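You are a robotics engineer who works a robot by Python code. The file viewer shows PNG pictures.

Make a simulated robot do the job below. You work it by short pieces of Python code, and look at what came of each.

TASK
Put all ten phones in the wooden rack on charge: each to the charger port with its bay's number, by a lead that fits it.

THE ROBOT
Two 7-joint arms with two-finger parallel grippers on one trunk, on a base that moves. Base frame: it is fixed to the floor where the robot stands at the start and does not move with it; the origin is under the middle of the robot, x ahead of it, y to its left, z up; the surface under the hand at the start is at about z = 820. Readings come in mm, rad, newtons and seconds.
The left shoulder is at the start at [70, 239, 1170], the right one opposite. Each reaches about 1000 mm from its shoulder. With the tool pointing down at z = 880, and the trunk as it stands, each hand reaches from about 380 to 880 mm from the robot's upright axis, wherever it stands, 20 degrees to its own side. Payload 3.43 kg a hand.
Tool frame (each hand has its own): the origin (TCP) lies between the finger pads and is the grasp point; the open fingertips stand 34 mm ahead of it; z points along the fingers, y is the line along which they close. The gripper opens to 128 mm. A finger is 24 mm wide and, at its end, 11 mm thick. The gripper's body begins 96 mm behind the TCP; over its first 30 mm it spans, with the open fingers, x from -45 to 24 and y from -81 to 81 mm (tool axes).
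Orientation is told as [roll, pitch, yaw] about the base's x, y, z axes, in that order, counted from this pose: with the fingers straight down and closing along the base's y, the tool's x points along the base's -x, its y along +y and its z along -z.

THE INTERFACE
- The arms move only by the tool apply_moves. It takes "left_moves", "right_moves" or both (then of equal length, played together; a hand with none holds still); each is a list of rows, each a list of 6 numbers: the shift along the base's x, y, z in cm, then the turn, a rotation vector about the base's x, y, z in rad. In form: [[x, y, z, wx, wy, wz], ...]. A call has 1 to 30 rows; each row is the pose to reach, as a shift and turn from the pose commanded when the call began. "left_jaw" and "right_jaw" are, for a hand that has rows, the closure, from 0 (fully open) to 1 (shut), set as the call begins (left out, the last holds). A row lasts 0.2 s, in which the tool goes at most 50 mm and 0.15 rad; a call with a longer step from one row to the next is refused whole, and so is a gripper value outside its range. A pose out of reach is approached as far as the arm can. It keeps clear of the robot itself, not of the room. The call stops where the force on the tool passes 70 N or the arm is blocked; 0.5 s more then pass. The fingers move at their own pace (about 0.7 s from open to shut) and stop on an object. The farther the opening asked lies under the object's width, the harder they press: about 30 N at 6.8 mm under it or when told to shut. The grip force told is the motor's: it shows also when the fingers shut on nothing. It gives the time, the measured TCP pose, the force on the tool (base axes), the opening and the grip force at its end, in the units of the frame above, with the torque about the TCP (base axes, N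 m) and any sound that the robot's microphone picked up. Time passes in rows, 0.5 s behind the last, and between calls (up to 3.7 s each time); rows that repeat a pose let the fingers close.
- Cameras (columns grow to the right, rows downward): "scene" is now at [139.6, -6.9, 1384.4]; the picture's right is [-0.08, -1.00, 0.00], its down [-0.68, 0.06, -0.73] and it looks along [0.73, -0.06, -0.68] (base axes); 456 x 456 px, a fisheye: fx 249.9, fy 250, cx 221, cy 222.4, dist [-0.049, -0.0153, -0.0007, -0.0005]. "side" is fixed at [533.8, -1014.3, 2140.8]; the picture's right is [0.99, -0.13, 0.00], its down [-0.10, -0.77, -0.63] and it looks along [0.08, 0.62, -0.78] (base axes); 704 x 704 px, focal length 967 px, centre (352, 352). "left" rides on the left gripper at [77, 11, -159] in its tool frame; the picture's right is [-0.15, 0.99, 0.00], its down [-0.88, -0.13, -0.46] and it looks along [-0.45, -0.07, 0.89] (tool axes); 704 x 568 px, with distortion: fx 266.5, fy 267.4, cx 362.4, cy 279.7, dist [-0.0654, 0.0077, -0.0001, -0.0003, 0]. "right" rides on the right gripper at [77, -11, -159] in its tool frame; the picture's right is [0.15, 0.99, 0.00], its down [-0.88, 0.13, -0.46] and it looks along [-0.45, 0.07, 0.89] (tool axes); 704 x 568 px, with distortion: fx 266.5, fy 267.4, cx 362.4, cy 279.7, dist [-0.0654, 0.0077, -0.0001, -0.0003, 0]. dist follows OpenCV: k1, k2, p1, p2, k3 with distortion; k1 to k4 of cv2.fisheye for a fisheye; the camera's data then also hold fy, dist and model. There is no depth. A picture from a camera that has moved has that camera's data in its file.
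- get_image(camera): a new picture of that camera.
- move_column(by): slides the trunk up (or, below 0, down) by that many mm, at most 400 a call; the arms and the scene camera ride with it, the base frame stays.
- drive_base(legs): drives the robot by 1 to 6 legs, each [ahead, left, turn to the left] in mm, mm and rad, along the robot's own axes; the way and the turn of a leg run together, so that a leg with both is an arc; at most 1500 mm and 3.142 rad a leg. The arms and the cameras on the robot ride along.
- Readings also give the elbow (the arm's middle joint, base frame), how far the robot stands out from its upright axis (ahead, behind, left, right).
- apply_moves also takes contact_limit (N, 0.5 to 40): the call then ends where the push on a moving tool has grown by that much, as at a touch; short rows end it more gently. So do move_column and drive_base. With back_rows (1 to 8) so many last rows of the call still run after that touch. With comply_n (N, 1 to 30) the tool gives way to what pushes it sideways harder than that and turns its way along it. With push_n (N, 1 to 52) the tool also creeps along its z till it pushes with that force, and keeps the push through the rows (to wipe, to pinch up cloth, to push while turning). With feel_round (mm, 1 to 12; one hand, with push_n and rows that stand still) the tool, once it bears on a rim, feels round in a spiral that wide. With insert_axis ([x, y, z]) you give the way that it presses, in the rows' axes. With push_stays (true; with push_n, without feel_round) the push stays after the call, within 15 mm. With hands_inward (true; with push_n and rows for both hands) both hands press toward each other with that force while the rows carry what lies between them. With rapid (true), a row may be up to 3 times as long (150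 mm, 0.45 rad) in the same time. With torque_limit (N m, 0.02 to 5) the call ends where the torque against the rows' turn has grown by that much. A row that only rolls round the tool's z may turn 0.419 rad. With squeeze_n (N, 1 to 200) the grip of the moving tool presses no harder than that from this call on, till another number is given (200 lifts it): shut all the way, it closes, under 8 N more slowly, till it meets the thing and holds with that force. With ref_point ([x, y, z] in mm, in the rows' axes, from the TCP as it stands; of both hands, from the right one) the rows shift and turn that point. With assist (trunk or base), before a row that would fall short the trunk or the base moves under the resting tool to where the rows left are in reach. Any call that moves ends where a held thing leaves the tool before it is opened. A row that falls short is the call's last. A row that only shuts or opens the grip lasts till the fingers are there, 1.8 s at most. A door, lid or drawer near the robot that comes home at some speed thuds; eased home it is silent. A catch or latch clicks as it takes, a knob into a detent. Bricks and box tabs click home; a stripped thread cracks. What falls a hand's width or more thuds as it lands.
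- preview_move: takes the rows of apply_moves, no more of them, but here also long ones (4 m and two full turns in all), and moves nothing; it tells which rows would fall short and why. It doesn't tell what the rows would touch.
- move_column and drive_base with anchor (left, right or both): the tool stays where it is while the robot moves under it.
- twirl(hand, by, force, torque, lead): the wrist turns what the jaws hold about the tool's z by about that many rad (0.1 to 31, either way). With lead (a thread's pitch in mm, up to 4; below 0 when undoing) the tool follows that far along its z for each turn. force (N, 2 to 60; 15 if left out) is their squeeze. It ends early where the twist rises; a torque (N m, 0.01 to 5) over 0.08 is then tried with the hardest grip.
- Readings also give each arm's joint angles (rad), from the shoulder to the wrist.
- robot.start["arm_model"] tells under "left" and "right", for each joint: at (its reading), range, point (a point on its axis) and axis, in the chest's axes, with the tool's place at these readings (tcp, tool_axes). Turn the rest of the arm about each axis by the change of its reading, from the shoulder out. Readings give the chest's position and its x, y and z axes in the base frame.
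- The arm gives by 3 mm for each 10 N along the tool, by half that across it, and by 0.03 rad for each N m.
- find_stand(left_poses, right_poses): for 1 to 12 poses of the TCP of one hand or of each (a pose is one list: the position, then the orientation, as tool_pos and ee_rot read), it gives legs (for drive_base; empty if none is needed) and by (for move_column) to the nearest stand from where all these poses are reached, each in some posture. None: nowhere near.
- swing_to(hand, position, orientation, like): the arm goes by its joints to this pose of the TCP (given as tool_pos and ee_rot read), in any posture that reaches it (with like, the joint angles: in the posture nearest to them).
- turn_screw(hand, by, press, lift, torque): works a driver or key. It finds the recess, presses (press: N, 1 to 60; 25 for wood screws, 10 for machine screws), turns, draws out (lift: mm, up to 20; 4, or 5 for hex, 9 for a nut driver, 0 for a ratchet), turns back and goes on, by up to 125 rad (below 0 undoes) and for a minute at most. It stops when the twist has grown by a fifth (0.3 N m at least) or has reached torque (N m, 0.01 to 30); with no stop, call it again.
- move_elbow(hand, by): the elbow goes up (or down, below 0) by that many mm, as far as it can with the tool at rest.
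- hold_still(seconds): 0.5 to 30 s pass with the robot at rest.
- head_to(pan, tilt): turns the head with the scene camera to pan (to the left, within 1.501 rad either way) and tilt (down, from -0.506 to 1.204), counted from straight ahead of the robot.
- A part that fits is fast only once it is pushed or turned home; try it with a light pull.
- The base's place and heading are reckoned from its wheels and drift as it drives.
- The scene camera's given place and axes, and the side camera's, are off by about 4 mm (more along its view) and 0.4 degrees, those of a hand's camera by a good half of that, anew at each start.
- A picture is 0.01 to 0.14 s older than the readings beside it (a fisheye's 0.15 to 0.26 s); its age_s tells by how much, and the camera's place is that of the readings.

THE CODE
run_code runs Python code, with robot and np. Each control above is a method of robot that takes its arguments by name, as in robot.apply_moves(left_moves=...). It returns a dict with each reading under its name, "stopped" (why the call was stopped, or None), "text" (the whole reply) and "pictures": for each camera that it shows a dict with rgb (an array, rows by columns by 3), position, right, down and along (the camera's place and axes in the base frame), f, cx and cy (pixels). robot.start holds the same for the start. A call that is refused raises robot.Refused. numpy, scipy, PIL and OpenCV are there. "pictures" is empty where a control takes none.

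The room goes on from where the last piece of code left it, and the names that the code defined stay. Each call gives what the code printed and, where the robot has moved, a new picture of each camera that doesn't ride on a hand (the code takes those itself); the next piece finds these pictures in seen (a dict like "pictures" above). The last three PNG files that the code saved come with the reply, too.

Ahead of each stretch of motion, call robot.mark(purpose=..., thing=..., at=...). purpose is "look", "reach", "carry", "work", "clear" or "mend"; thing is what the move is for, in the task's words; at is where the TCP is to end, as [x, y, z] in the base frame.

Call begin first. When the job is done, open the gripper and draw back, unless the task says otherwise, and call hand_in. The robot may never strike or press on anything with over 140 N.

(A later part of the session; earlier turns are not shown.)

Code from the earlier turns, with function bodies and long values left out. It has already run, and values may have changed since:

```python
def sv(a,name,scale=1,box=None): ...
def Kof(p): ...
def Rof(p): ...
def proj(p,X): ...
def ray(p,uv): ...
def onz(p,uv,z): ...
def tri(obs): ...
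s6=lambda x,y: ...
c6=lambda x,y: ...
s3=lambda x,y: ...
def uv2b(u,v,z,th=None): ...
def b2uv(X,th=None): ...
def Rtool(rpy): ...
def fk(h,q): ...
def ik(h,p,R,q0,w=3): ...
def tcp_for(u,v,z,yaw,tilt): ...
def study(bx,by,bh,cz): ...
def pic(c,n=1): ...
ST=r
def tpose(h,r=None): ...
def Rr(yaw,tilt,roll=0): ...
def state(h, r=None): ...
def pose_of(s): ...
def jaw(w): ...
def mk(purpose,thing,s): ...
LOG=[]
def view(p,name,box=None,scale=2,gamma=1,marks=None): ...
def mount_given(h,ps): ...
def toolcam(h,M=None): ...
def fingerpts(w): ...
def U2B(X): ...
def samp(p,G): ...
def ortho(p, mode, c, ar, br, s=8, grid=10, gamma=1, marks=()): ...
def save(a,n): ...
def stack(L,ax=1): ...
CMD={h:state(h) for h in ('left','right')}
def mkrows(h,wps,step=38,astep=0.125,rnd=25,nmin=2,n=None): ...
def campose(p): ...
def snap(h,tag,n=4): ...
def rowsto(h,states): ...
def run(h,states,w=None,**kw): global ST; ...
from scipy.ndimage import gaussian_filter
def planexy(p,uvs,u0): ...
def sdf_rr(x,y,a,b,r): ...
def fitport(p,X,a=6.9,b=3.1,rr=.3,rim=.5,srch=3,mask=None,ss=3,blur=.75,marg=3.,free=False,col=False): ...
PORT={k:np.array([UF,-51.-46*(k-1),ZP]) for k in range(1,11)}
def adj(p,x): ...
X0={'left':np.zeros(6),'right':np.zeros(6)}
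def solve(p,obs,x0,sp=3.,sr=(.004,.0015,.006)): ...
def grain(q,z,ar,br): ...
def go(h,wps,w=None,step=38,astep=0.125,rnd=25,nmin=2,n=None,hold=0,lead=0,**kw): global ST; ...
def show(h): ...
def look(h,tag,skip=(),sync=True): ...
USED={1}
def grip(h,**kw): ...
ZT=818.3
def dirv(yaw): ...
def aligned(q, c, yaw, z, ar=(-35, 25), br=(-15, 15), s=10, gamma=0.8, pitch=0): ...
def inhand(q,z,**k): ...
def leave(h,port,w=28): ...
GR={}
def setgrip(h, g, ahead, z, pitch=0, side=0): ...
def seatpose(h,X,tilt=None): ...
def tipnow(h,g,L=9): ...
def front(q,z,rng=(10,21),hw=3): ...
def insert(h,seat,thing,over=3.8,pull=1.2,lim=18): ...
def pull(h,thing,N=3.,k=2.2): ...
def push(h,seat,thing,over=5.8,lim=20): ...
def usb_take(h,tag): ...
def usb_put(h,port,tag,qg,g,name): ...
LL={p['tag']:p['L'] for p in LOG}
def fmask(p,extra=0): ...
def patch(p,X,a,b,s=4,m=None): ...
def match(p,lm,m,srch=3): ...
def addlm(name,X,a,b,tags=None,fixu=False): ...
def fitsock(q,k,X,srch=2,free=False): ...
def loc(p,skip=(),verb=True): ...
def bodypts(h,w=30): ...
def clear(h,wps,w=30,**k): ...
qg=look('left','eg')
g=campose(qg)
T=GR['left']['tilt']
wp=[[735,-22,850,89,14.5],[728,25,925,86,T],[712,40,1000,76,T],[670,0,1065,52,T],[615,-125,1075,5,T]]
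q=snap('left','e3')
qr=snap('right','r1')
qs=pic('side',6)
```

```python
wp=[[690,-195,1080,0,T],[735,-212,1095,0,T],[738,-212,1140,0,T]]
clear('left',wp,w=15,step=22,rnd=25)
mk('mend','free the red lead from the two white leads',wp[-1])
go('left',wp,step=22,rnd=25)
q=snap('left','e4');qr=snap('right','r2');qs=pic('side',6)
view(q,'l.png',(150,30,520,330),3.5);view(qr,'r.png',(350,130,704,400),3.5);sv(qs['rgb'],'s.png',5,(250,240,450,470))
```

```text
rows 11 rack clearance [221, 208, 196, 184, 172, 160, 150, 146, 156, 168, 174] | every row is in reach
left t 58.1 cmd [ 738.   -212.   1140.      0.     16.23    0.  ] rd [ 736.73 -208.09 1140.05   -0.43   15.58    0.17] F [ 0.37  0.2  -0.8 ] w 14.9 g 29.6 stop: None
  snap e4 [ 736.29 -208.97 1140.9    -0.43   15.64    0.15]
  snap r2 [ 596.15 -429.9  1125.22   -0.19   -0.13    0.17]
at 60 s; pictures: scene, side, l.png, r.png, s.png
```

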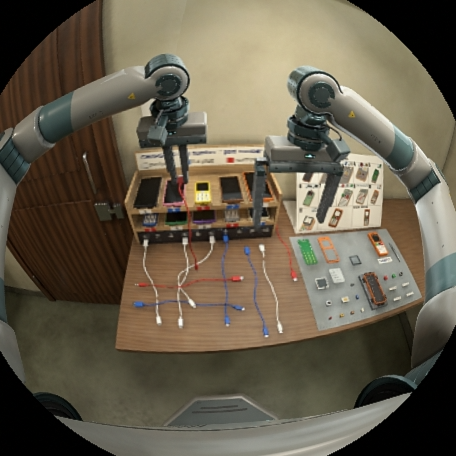

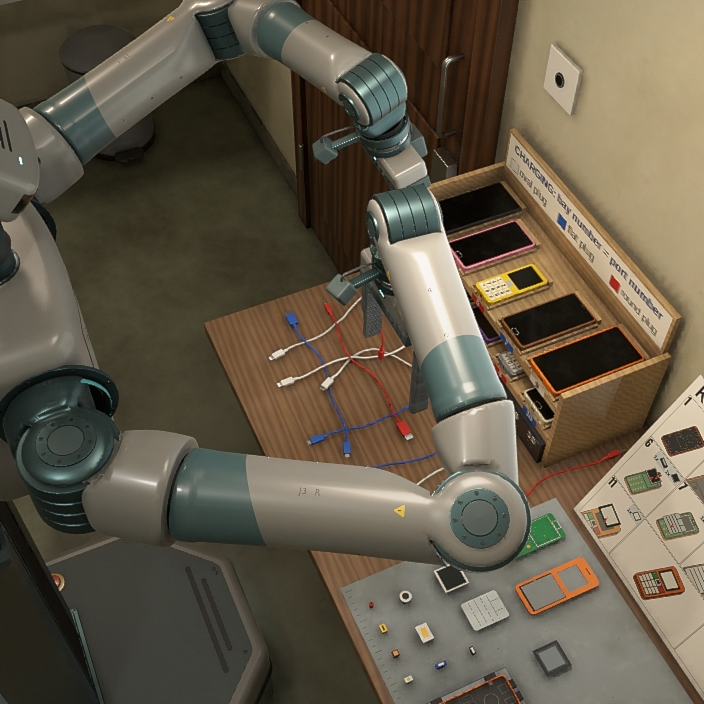

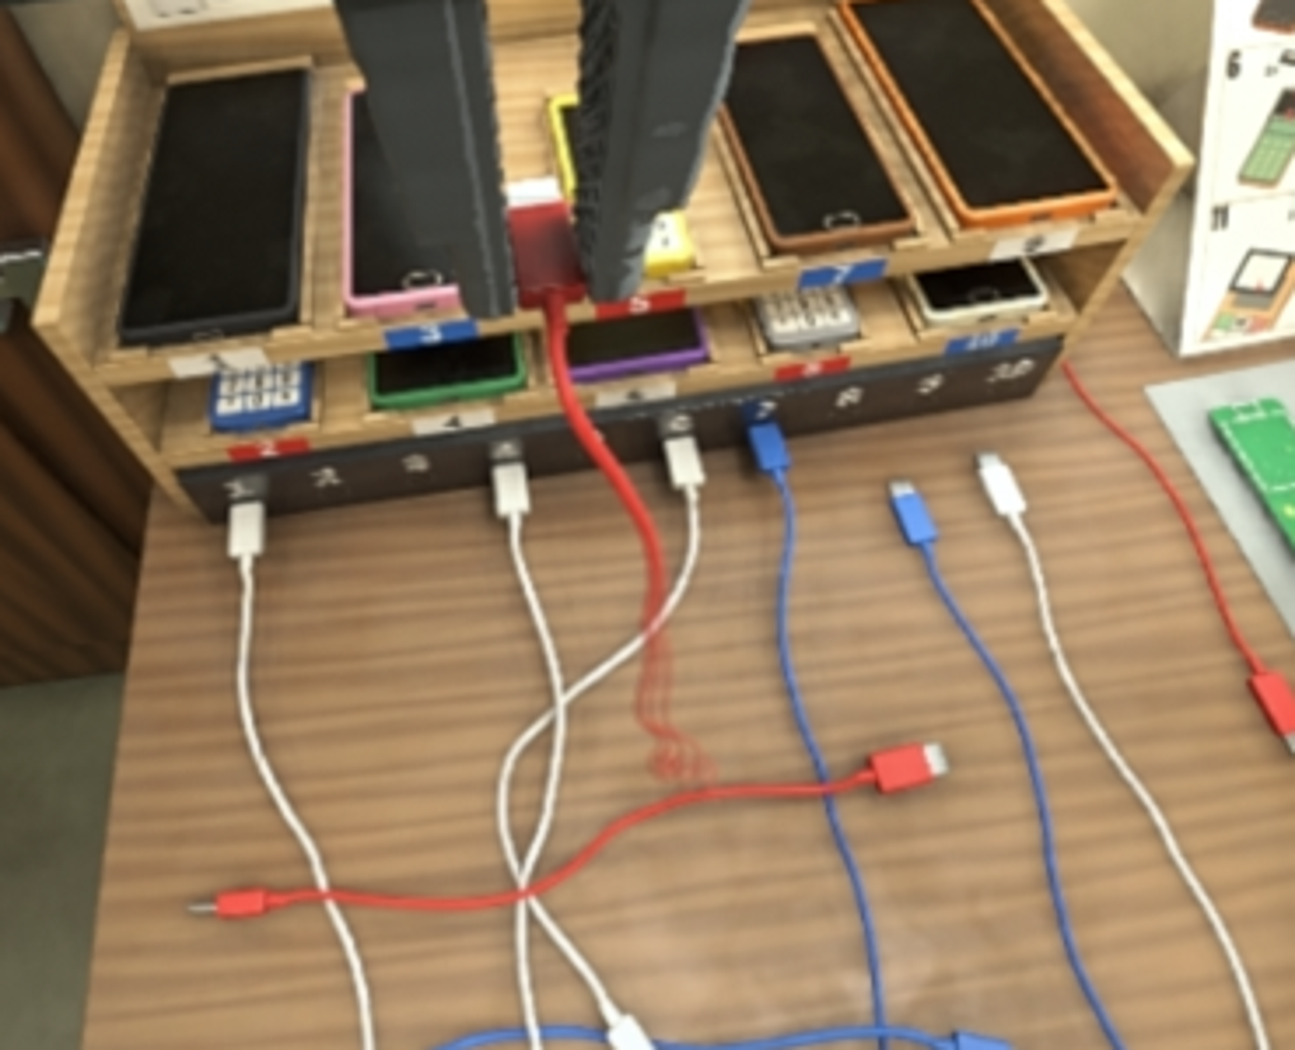

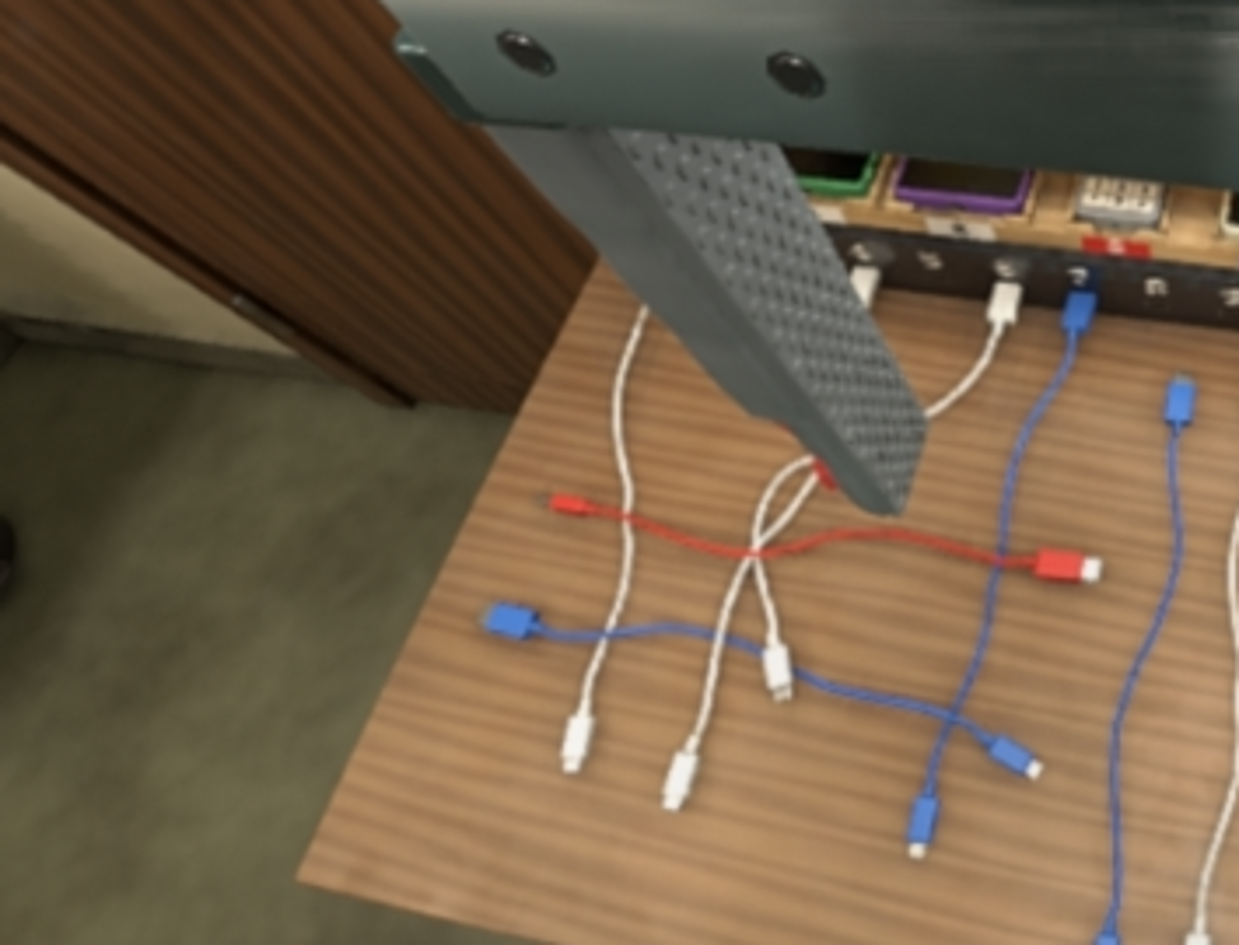

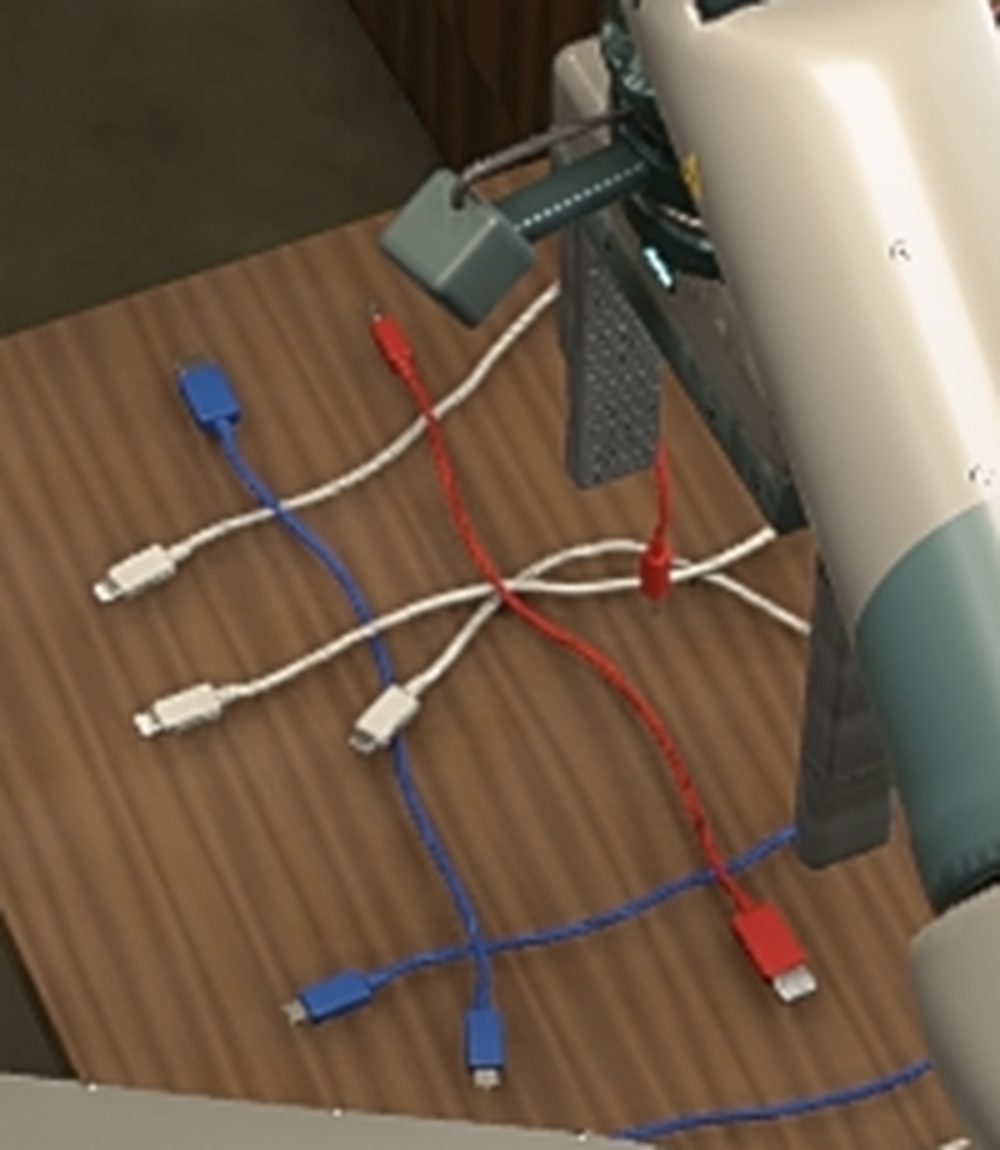

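```python
def redblob(p,guess,r=25):
    a=p['rgb'].astype(float);x,y=int(guess[0]),int(guess[1]);s=a[y-r:y+r,x-r:x+r]
    red=np.clip((s[...,0]-s[...,1])/(s[...,0]+s[...,1]+10)-.3,0,None);g=gaussian_filter(red,1.5);i,j=np.unravel_index(g.argmax(),g.shape);return np.array([x-r+j,y-r+i])
for i in range(3):
    s_=pic('side');c_=pic('scene');u1=redblob(s_,(381,354),12);u2=redblob(c_,(196,266),7);X,res=tri([(s_,u1),(c_,u2)]);print(u1,u2,b2uv(X),res)
```

```text
[380 354] [196 267] [ 676.19 -231.03  886.62] [array([ 0.3 , -0.55]), array([0.17, 0.32])]
[380 354] [196 267] [ 676.19 -231.03  886.62] [array([ 0.3 , -0.55]), array([0.17, 0.32])]
[380 354] [196 267] [ 676.19 -231.03  886.62] [array([ 0.3 , -0.55]), array([0.17, 0.32])]
at 60 s; pictures: none, as the robot has not moved
```

```python
s=seatpose('left',PORT[2]);pre=s+[-16,0,0,0,0,0];print(s)
CMD['left']=np.array([735.5,-210,1139.7,0,15.8,.2])
wp=[[590,-60,1125,0,T],[556,-44,1100,0,T],[575,-46,1078,0,T],[655,-56,1025,0,T],[738,-78,935,0,T],[785,-95,865,0,T],pre]
clear('left',wp,w=15,step=24,rnd=35)
mk('carry','red lead to port 2',pre)
go('left',wp,step=24,rnd=35)
q=look('left','ep');gq=campose(q);print(tipnow('left',gq)-PORT[2])
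zt=826+tipnow('left',gq,0)[2]-822.2;print(front(q,zt))
qr=snap('right','r3');view(qr,'r.png',(350,130,704,400),3.5)
save(stack([inhand(qg,826),inhand(q,zt)]),'l.png');view(q,'l2.png',(0,0,704,440),2)
```

```text
[818.71 -97.01 842.23   0.    16.23   0.  ]
rows 28 rack clearance [180, 188, 197, 207, 218, 230, 238, 247, 257, 269, 280, 271, 251, 230, 209, 189, 172, 155, 139, 124, 109, 94, 81, 68, 50, 37, 26, 21] | every row is in reach
left t 66.5 cmd [802.71 -97.01 842.23   0.    16.23   0.  ] rd [804.54 -94.37 842.84  -0.45  16.16  -0.11] F [ 0.36  0.83 -0.2 ] w 14.8 g 30.7 stop: None
  snap ep [803.72 -94.61 843.66  -0.63  16.33  -0.13]
ep p5 p8 p10 d4 d5 d6 d7 d8 d9 L6 L8 dx [-1.89 -2.69 -1.72] drot [ 0.09 -0.02  0.55] rms 0.14 hand [801.99 -95.85 841.96  -0.09  16.35  -0.05]
[-7.72  1.12 -0.22]
15.999999999999979
  snap r3 [ 595.41 -429.29 1124.84   -0.31   -0.11    0.11]
at 68 s; pictures: scene, side, r.png, l.png, l2.png
```

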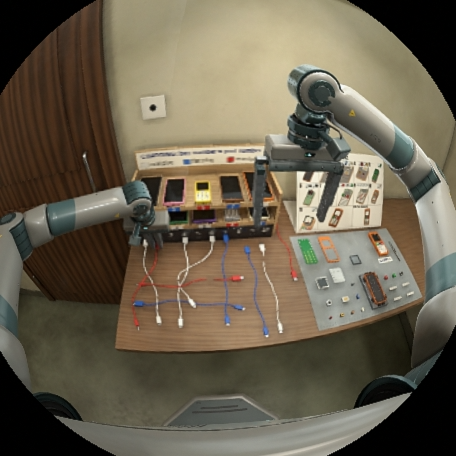

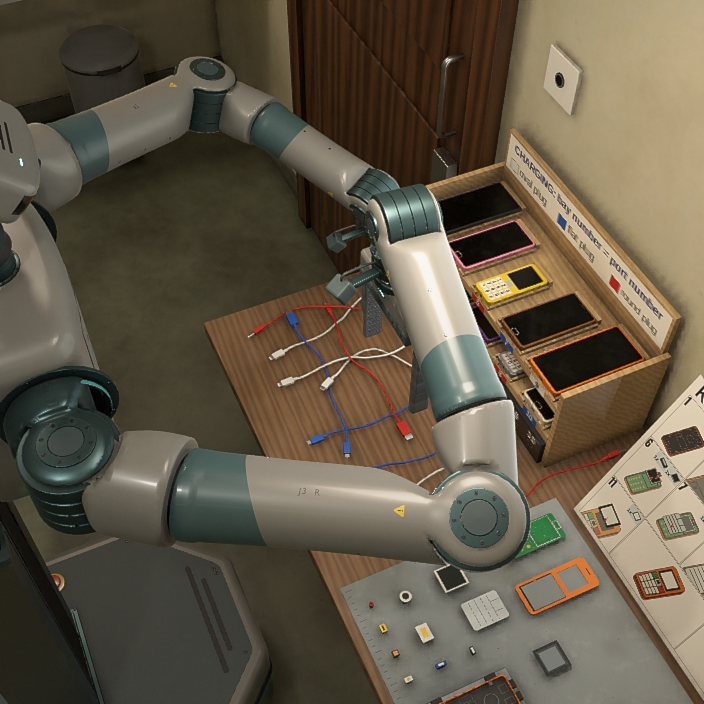

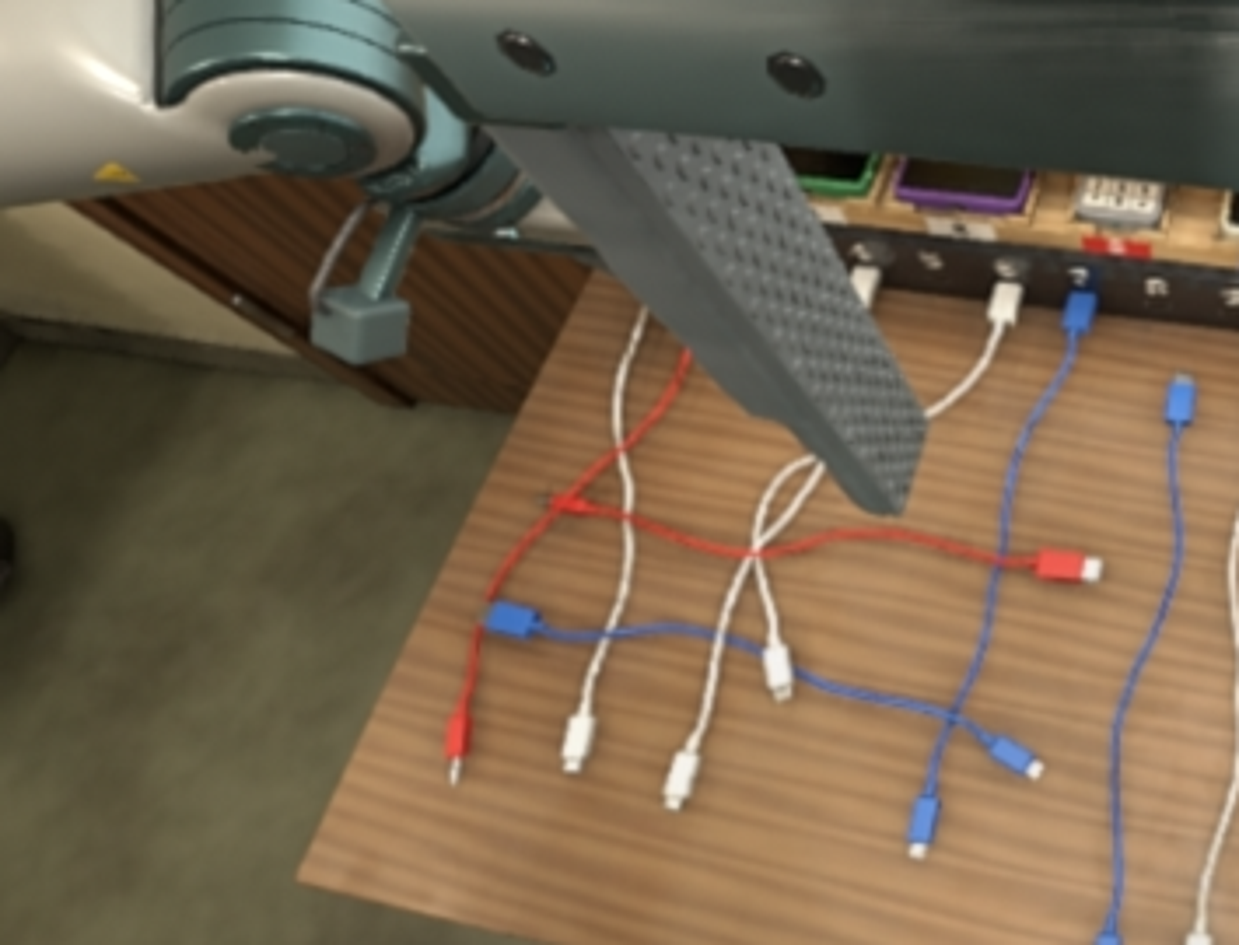

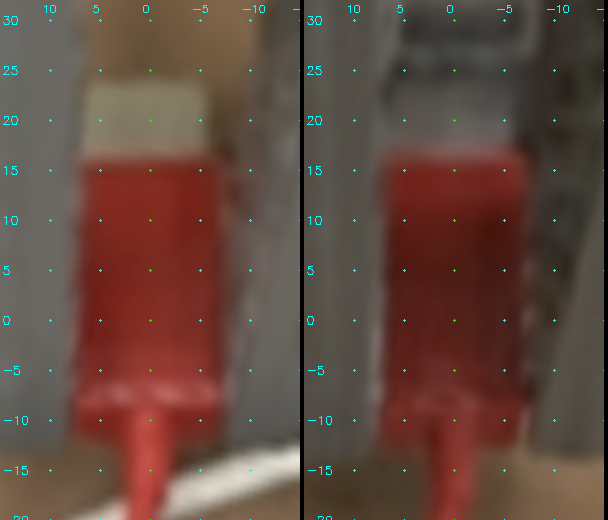

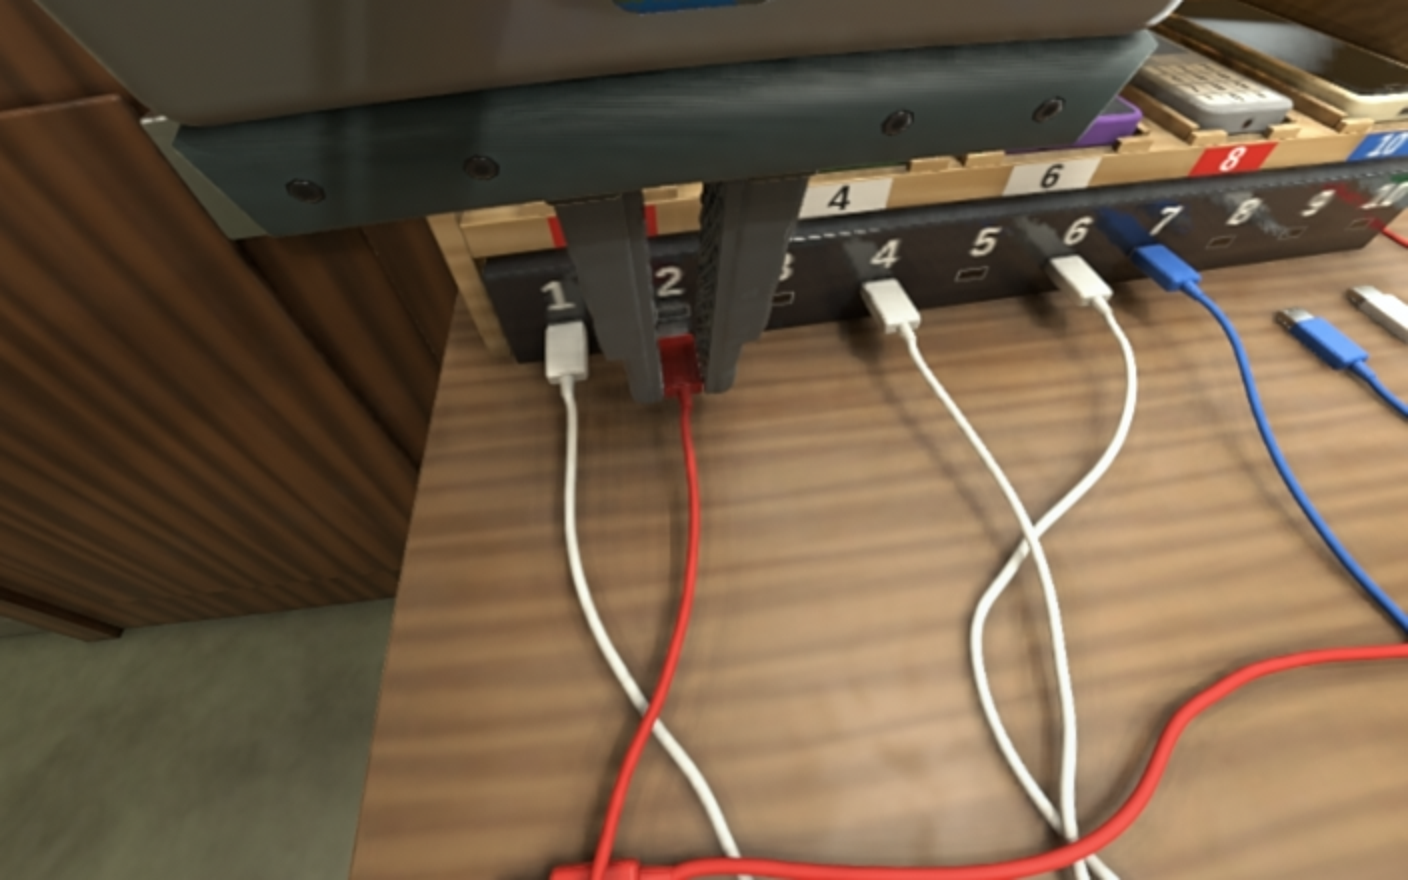

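```python
ok=push('left',s+[0,0,-.2,0,0,0],'press the red USB plug into port 2')
assert ok
USED.add(2);f=pull('left','the plug in port 2')
q=look('left','ei',sync=False);save(ortho(q,'top',843.7,(790,842),(-113,-81),10,5,.8),'l.png')
CMD['left']=campose(q)-[f/2.2,0,0,0,0,0]
qr=snap('right','r4');qr=adj(qr,X0['right'])
save(ortho(qr,'top',822,(440,720),(-260,10),4,10),'r.png')
```

```text
left t 70.0 cmd [824.51 -97.01 842.03   0.    16.23   0.  ] rd [820.21 -96.5  843.9   -0.49  15.3   -0.06] F [-12.88   2.31   1.5 ] w 14.8 g 29.8 stop: None
    ['heard: snap']
left t 70.8 cmd [817.29 -97.01 842.03   0.    16.23   0.  ] rd [820.19 -96.51 843.71  -0.51  15.99  -0.11] F [-2.06  0.1  -0.5 ] w 14.8 g 30.2 stop: None
  snap ei [820.01 -95.98 842.44  -0.57  16.12   0.09]
ei p5 p8 p9 d4 d5 d6 d7 d8 d9 L6 L8 dx [-2.05 -2.61 -0.53] drot [-0.01 -0.01  0.55] rms 0.14 hand [818.1  -97.41 841.93  -0.01  16.13   0.08]
  snap r4 [ 595.55 -429.24 1124.85   -0.32   -0.11    0.1 ]
at 71 s; pictures: scene, side, l.png, r.png
```

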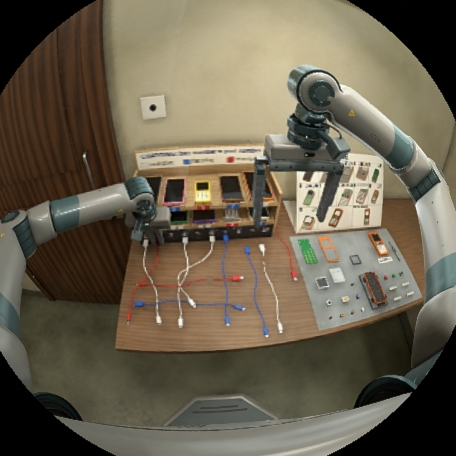

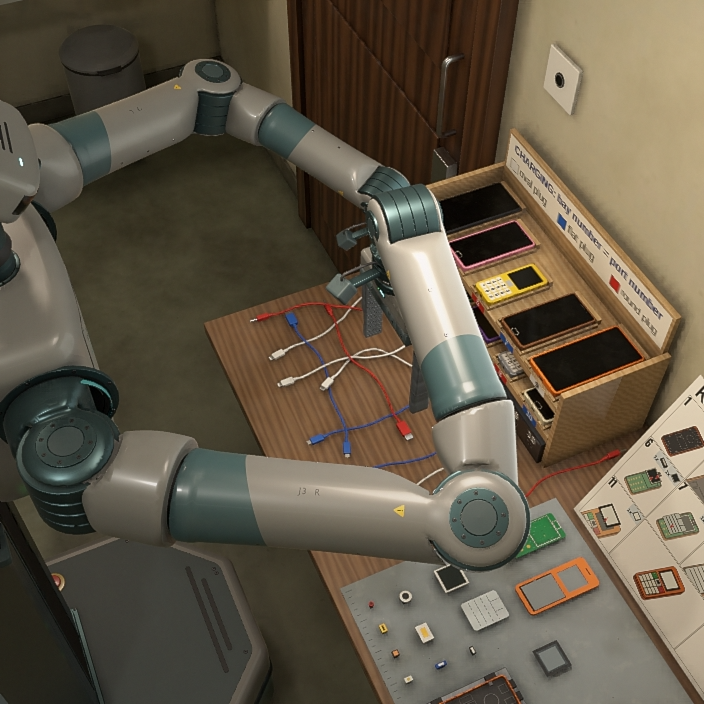

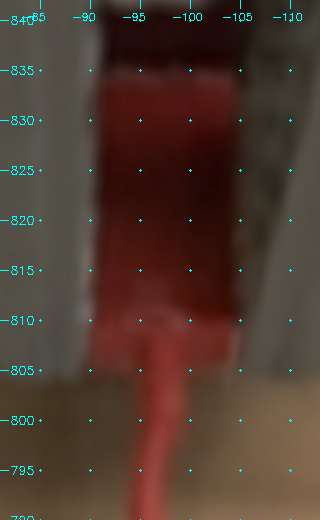

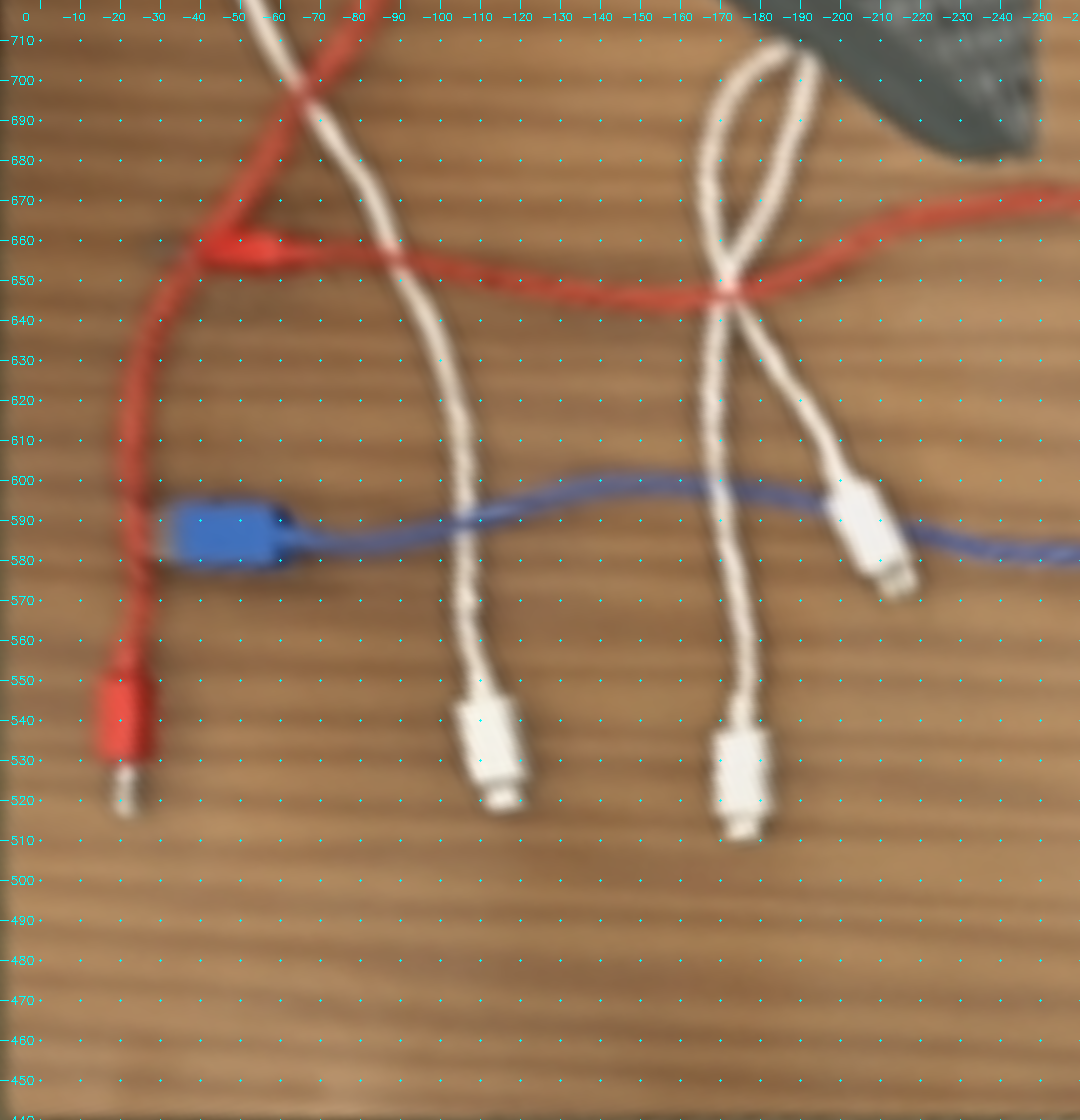

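```python
f=pull('left','the plug in port 2',N=2.6);print(ST['text'])
q=look('left','ej',sync=False);save(ortho(q,'top',843.7,(790,842),(-113,-81),10,5,.8),'l.png')
```

```text
left t 71.5 cmd [816.92 -97.41 841.93  -0.01  16.13   0.08] rd [820.69 -95.94 842.1   -0.5   16.5   -0.27] F [ 5.27  0.5  -1.9 ] w 14.8 g 29.6 stop: None
time_s: 71.5
left_tool_pos: [804.2, 142.1, 874.7]
left_ee_rot: [-0.005, -0.288, 0.285]
left_wrist_force: [4.9, 2.0, -1.9]
left_torque: [0.05, -0.1, -0.03]
left_grip_width: 14.8
left_grasp_force: 29.6
left_joint angles: [1.36, 0.557, -1.63, 1.593, -2.021, 1.264, -2.026]
left_elbow: [473.8, 330.7, 1164.5]
right_tool_pos: [695.9, -240.0, 1159.1]
right_ee_rot: [-0.001, 0.002, 0.286]
right_wrist_force: [-0.4, 0.1, -0.2]
right_torque: [0.01, 0.0, 0.02]
right_grip_width: 128.2
right_grasp_force: 0.0
right_joint angles: [1.571, 0.653, -1.121, 2.087, -1.339, 1.96, -1.662]
right_elbow: [717.2, -550.7, 1261.3]
left joints allow a turn about the tool's z of: [1.047, -5.76]
trunk travel left (down, up): [-732.0, 208.0]
robot x, y, heading: [175.6, -214.0, 0.29]
stands out: [727.0, 299.0, 512.0, 557.0]
chest position: [180.3, -212.8, 1247.5]
chest axes: [[0.959, 0.2833, -0.0052], [-0.2833, 0.959, 0.0001], [0.005, 0.0014, 1.0]]
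head pan, tilt: [-0.084, 0.749]
  snap ej [819.87 -95.93 842.36  -0.58  16.56  -0.21]
ej p5 p8 p9 d4 d5 d6 d7 d8 d9 L6 L8 dx [-2.17 -2.89 -0.51] drot [ 0.14 -0.03  0.52] rms 0.16 hand [817.9  -97.27 841.89  -0.06  16.59  -0.06]
at 72 s; pictures: scene, side, l.png
```

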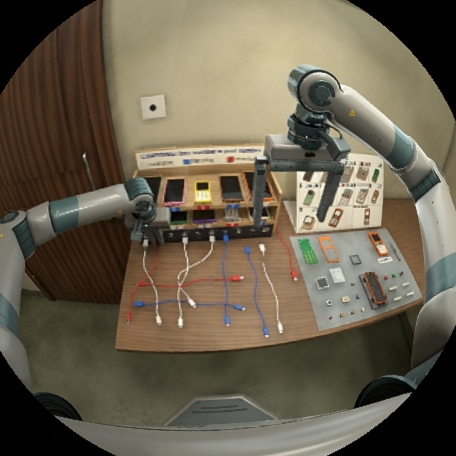

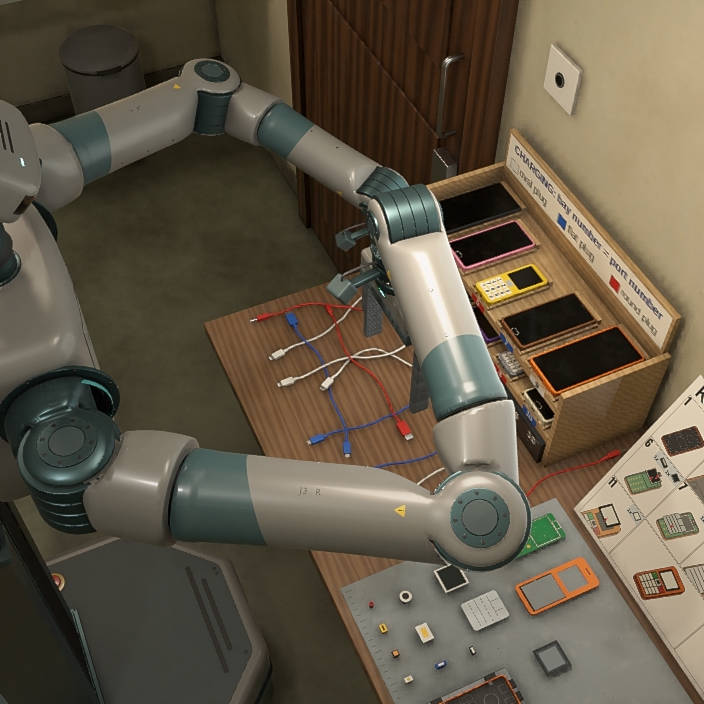

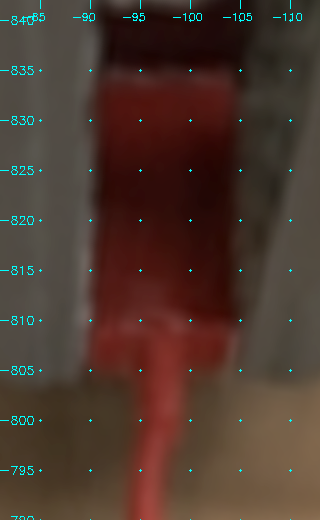

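```python
CMD['left']=campose(q)-[f/2.4,0,0,0,0,0]
leave('left',2)
wp=[[715,-75,895,55,15],[600,-38,890,140,12],[550,-28,858,180,12]]
clear('left',wp,astep=.14,rnd=50)
mk('reach','round plug of the red lead',[543,-28,822,180,12])
go('left',wp,w=24,astep=.14,rnd=50)
q=look('left','f1',sync=False)
view(q,'l2.png',(0,0,704,440),2)
save(aligned(q,(543,-28),180,825,ar=(-35,35),br=(-20,20)),'l.png')
```

```text
left t 73.3 cmd [806.7  -97.27 863.89  -0.06  16.59  -0.06] rd [808.62 -95.78 863.81  -0.53  15.99  -0.17] F [-0.74 -0.72  0.3 ] w 27.5 g 0.1 stop: None
rows 25 rack clearance [22, 32, 37, 42, 47, 52, 57, 63, 70, 77, 86, 93, 97, 101, 104, 109, 115, 119, 128, 138, 139, 142, 146, 149, 152] | left hand would fall short: row 25 (row 25: joint 3, 7 at its end (1 is at the shoulder); short by 2.0 mm and 1.745 rad; another posture of the arm reaches the last pose; with assist the robot looks for a place from which the rows are in reach)
left t 79.4 cmd [550. -28. 858. 180.  12.   0.] rd [552.74 -27.13 858.41 179.68  11.69   0.06] F [-0.16  0.15  0.3 ] w 23.7 g 0.1 stop: None
  snap f1 [554.42 -28.09 858.94 179.55  11.79   0.03]
f1 too few landmarks; hand [553.49 -30.86 857.96 180.01  11.79  -0.11]
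at 79 s; pictures: scene, side, l2.png, l.png
```

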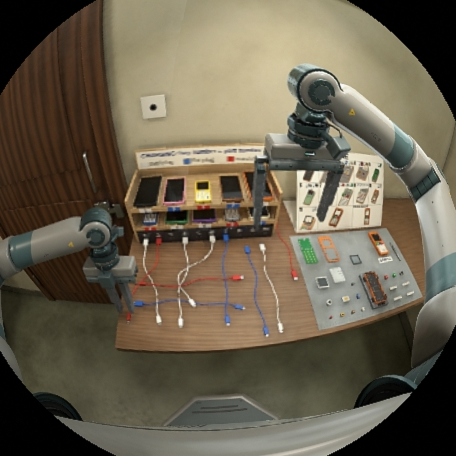

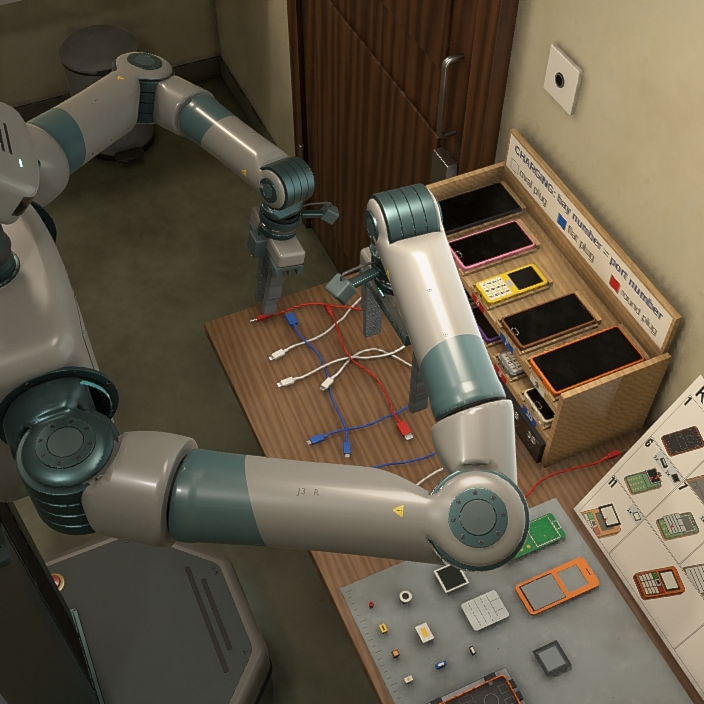

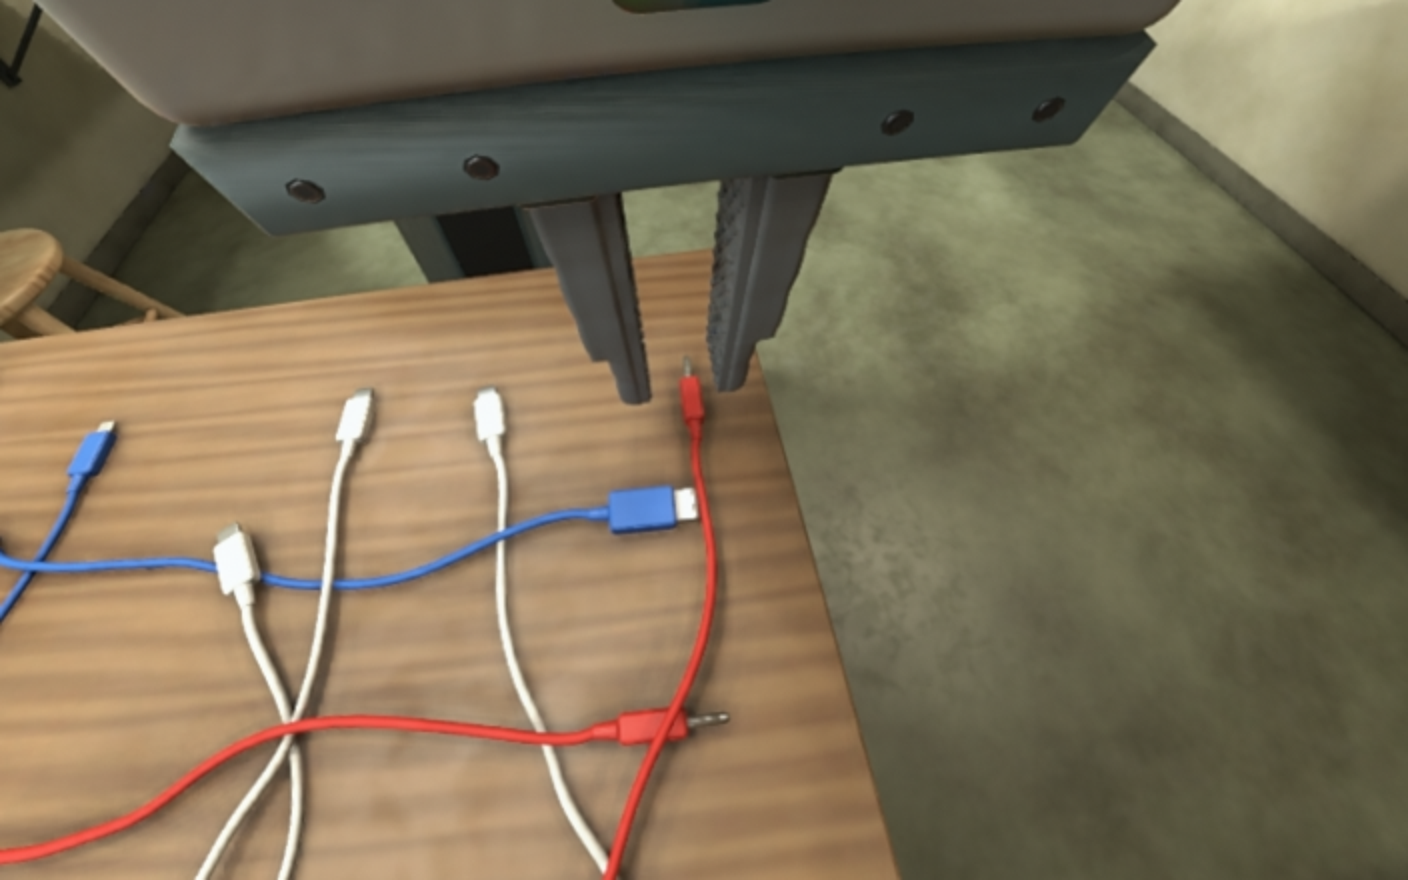

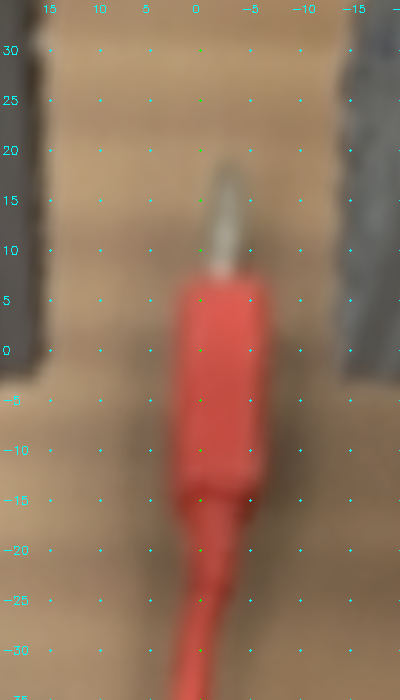

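```python
LL={p['tag']:p['L'] for p in LOG if 'L' in p}
save(stack([stack([aligned(LL[t],(728,-337),-90,z,ar=(-18,26),br=(-10,10),s=11,gamma=.7) for t in ('a1','a3','b1','b4','c1','c2')]) for z in (821.5,825)],0),'l.png')
for t in ('a1','a3','b1','b4','c1','c2'): print(t,b2uv(LL[t]['position']))
```

```text
a1 [ 599.42  -90.59 1109.59]
a3 [650.97 -96.29 973.05]
b1 [ 645.28 -174.33  975.36]
b4 [ 675.95 -178.77  990.13]
c1 [ 626.94 -292.51  973.55]
c2 [ 627.05 -292.52  973.72]
at 79 s; pictures: l.png
```

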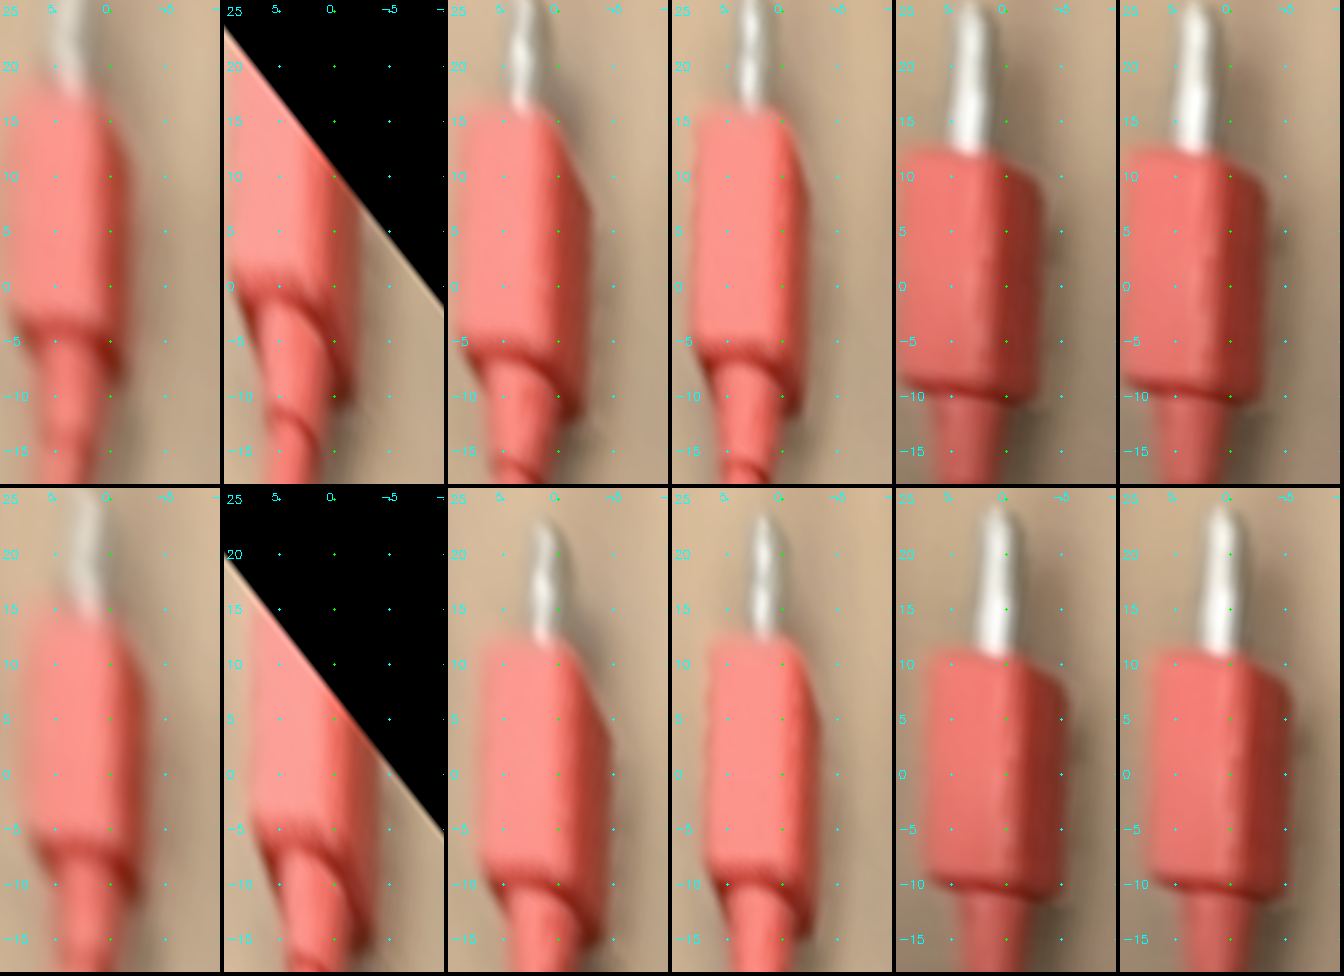

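```python
_mk0=mkrows
def unwrap(rows):
    prev=np.zeros(3)
    for r in rows:
        v=np.array(r[3:]);n=np.linalg.norm(v)
        if n>1e-6:
            alt=v*(n-2*np.pi)/n
            if np.linalg.norm(alt-prev)<np.linalg.norm(v-prev): v=alt
        r[3:]=v.round(5).tolist();prev=v
    return rows
def mkrows(*a,**k): return unwrap(_mk0(*a,**k))
def touchdown(h,tg,zt,w=None):
    tg=np.array(np.r_[tg,0][:6],float);c=CMD[h].copy();top=tg.copy();top[2]=zt+4
    n=max(2,int(np.ceil(np.linalg.norm((top-c)[:3])/5)));sts=[]
    for t in np.linspace(0,1,n+1)[1:]:
        x=c+(top-c)*min(1,t*1.35);x[2]=c[2]+(top[2]-c[2])*t;sts.append(x)
    for z in np.arange(zt+2.7,zt-4.5,-1.2): x=tg.copy();x[2]=z;sts.append(x)
    run(h,sts,w=w,contact_limit=2.5)
    if ST['stopped']: CMD[h]=tg.copy();CMD[h][2]=zt
    return ST['stopped']
def ztouch(tilt): return ZT+12*np.sin(np.radians(tilt))+.5
CMD['left']=campose(q)
touchdown('left',[550.75,-26.1,0,178,12],ztouch(12))
q=look('left','f2',sync=False)
def ontable(q):
    # shift the picture's pose so that the fingertips rest on the table
    g=campose(q);return adj(q,[0,0,ztouch(g[4])-g[2],0,0,0])
save(inhand(ontable(q),826.3,s=14),'l.png')
```

```text
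left t 82.5 cmd [550.75 -26.1  816.79 178.    12.     0.  ] rd [549.75 -20.98 823.34 177.88  11.97  -0.06] F [ 0.67 -0.2  -0.1 ] w 23.7 g 0.1 stop: stopped in row 13 (left hand): the force on the tool changed by as much as was asked; the commanded pose now lies on the row's line, as far along as the tool got
  snap f2 [550.94 -23.58 824.07 177.89  12.07   0.06]
f2 too few landmarks; hand [549.98 -26.36 823.1  178.35  12.07  -0.07]
at 82 s; pictures: scene, side, l.png
```

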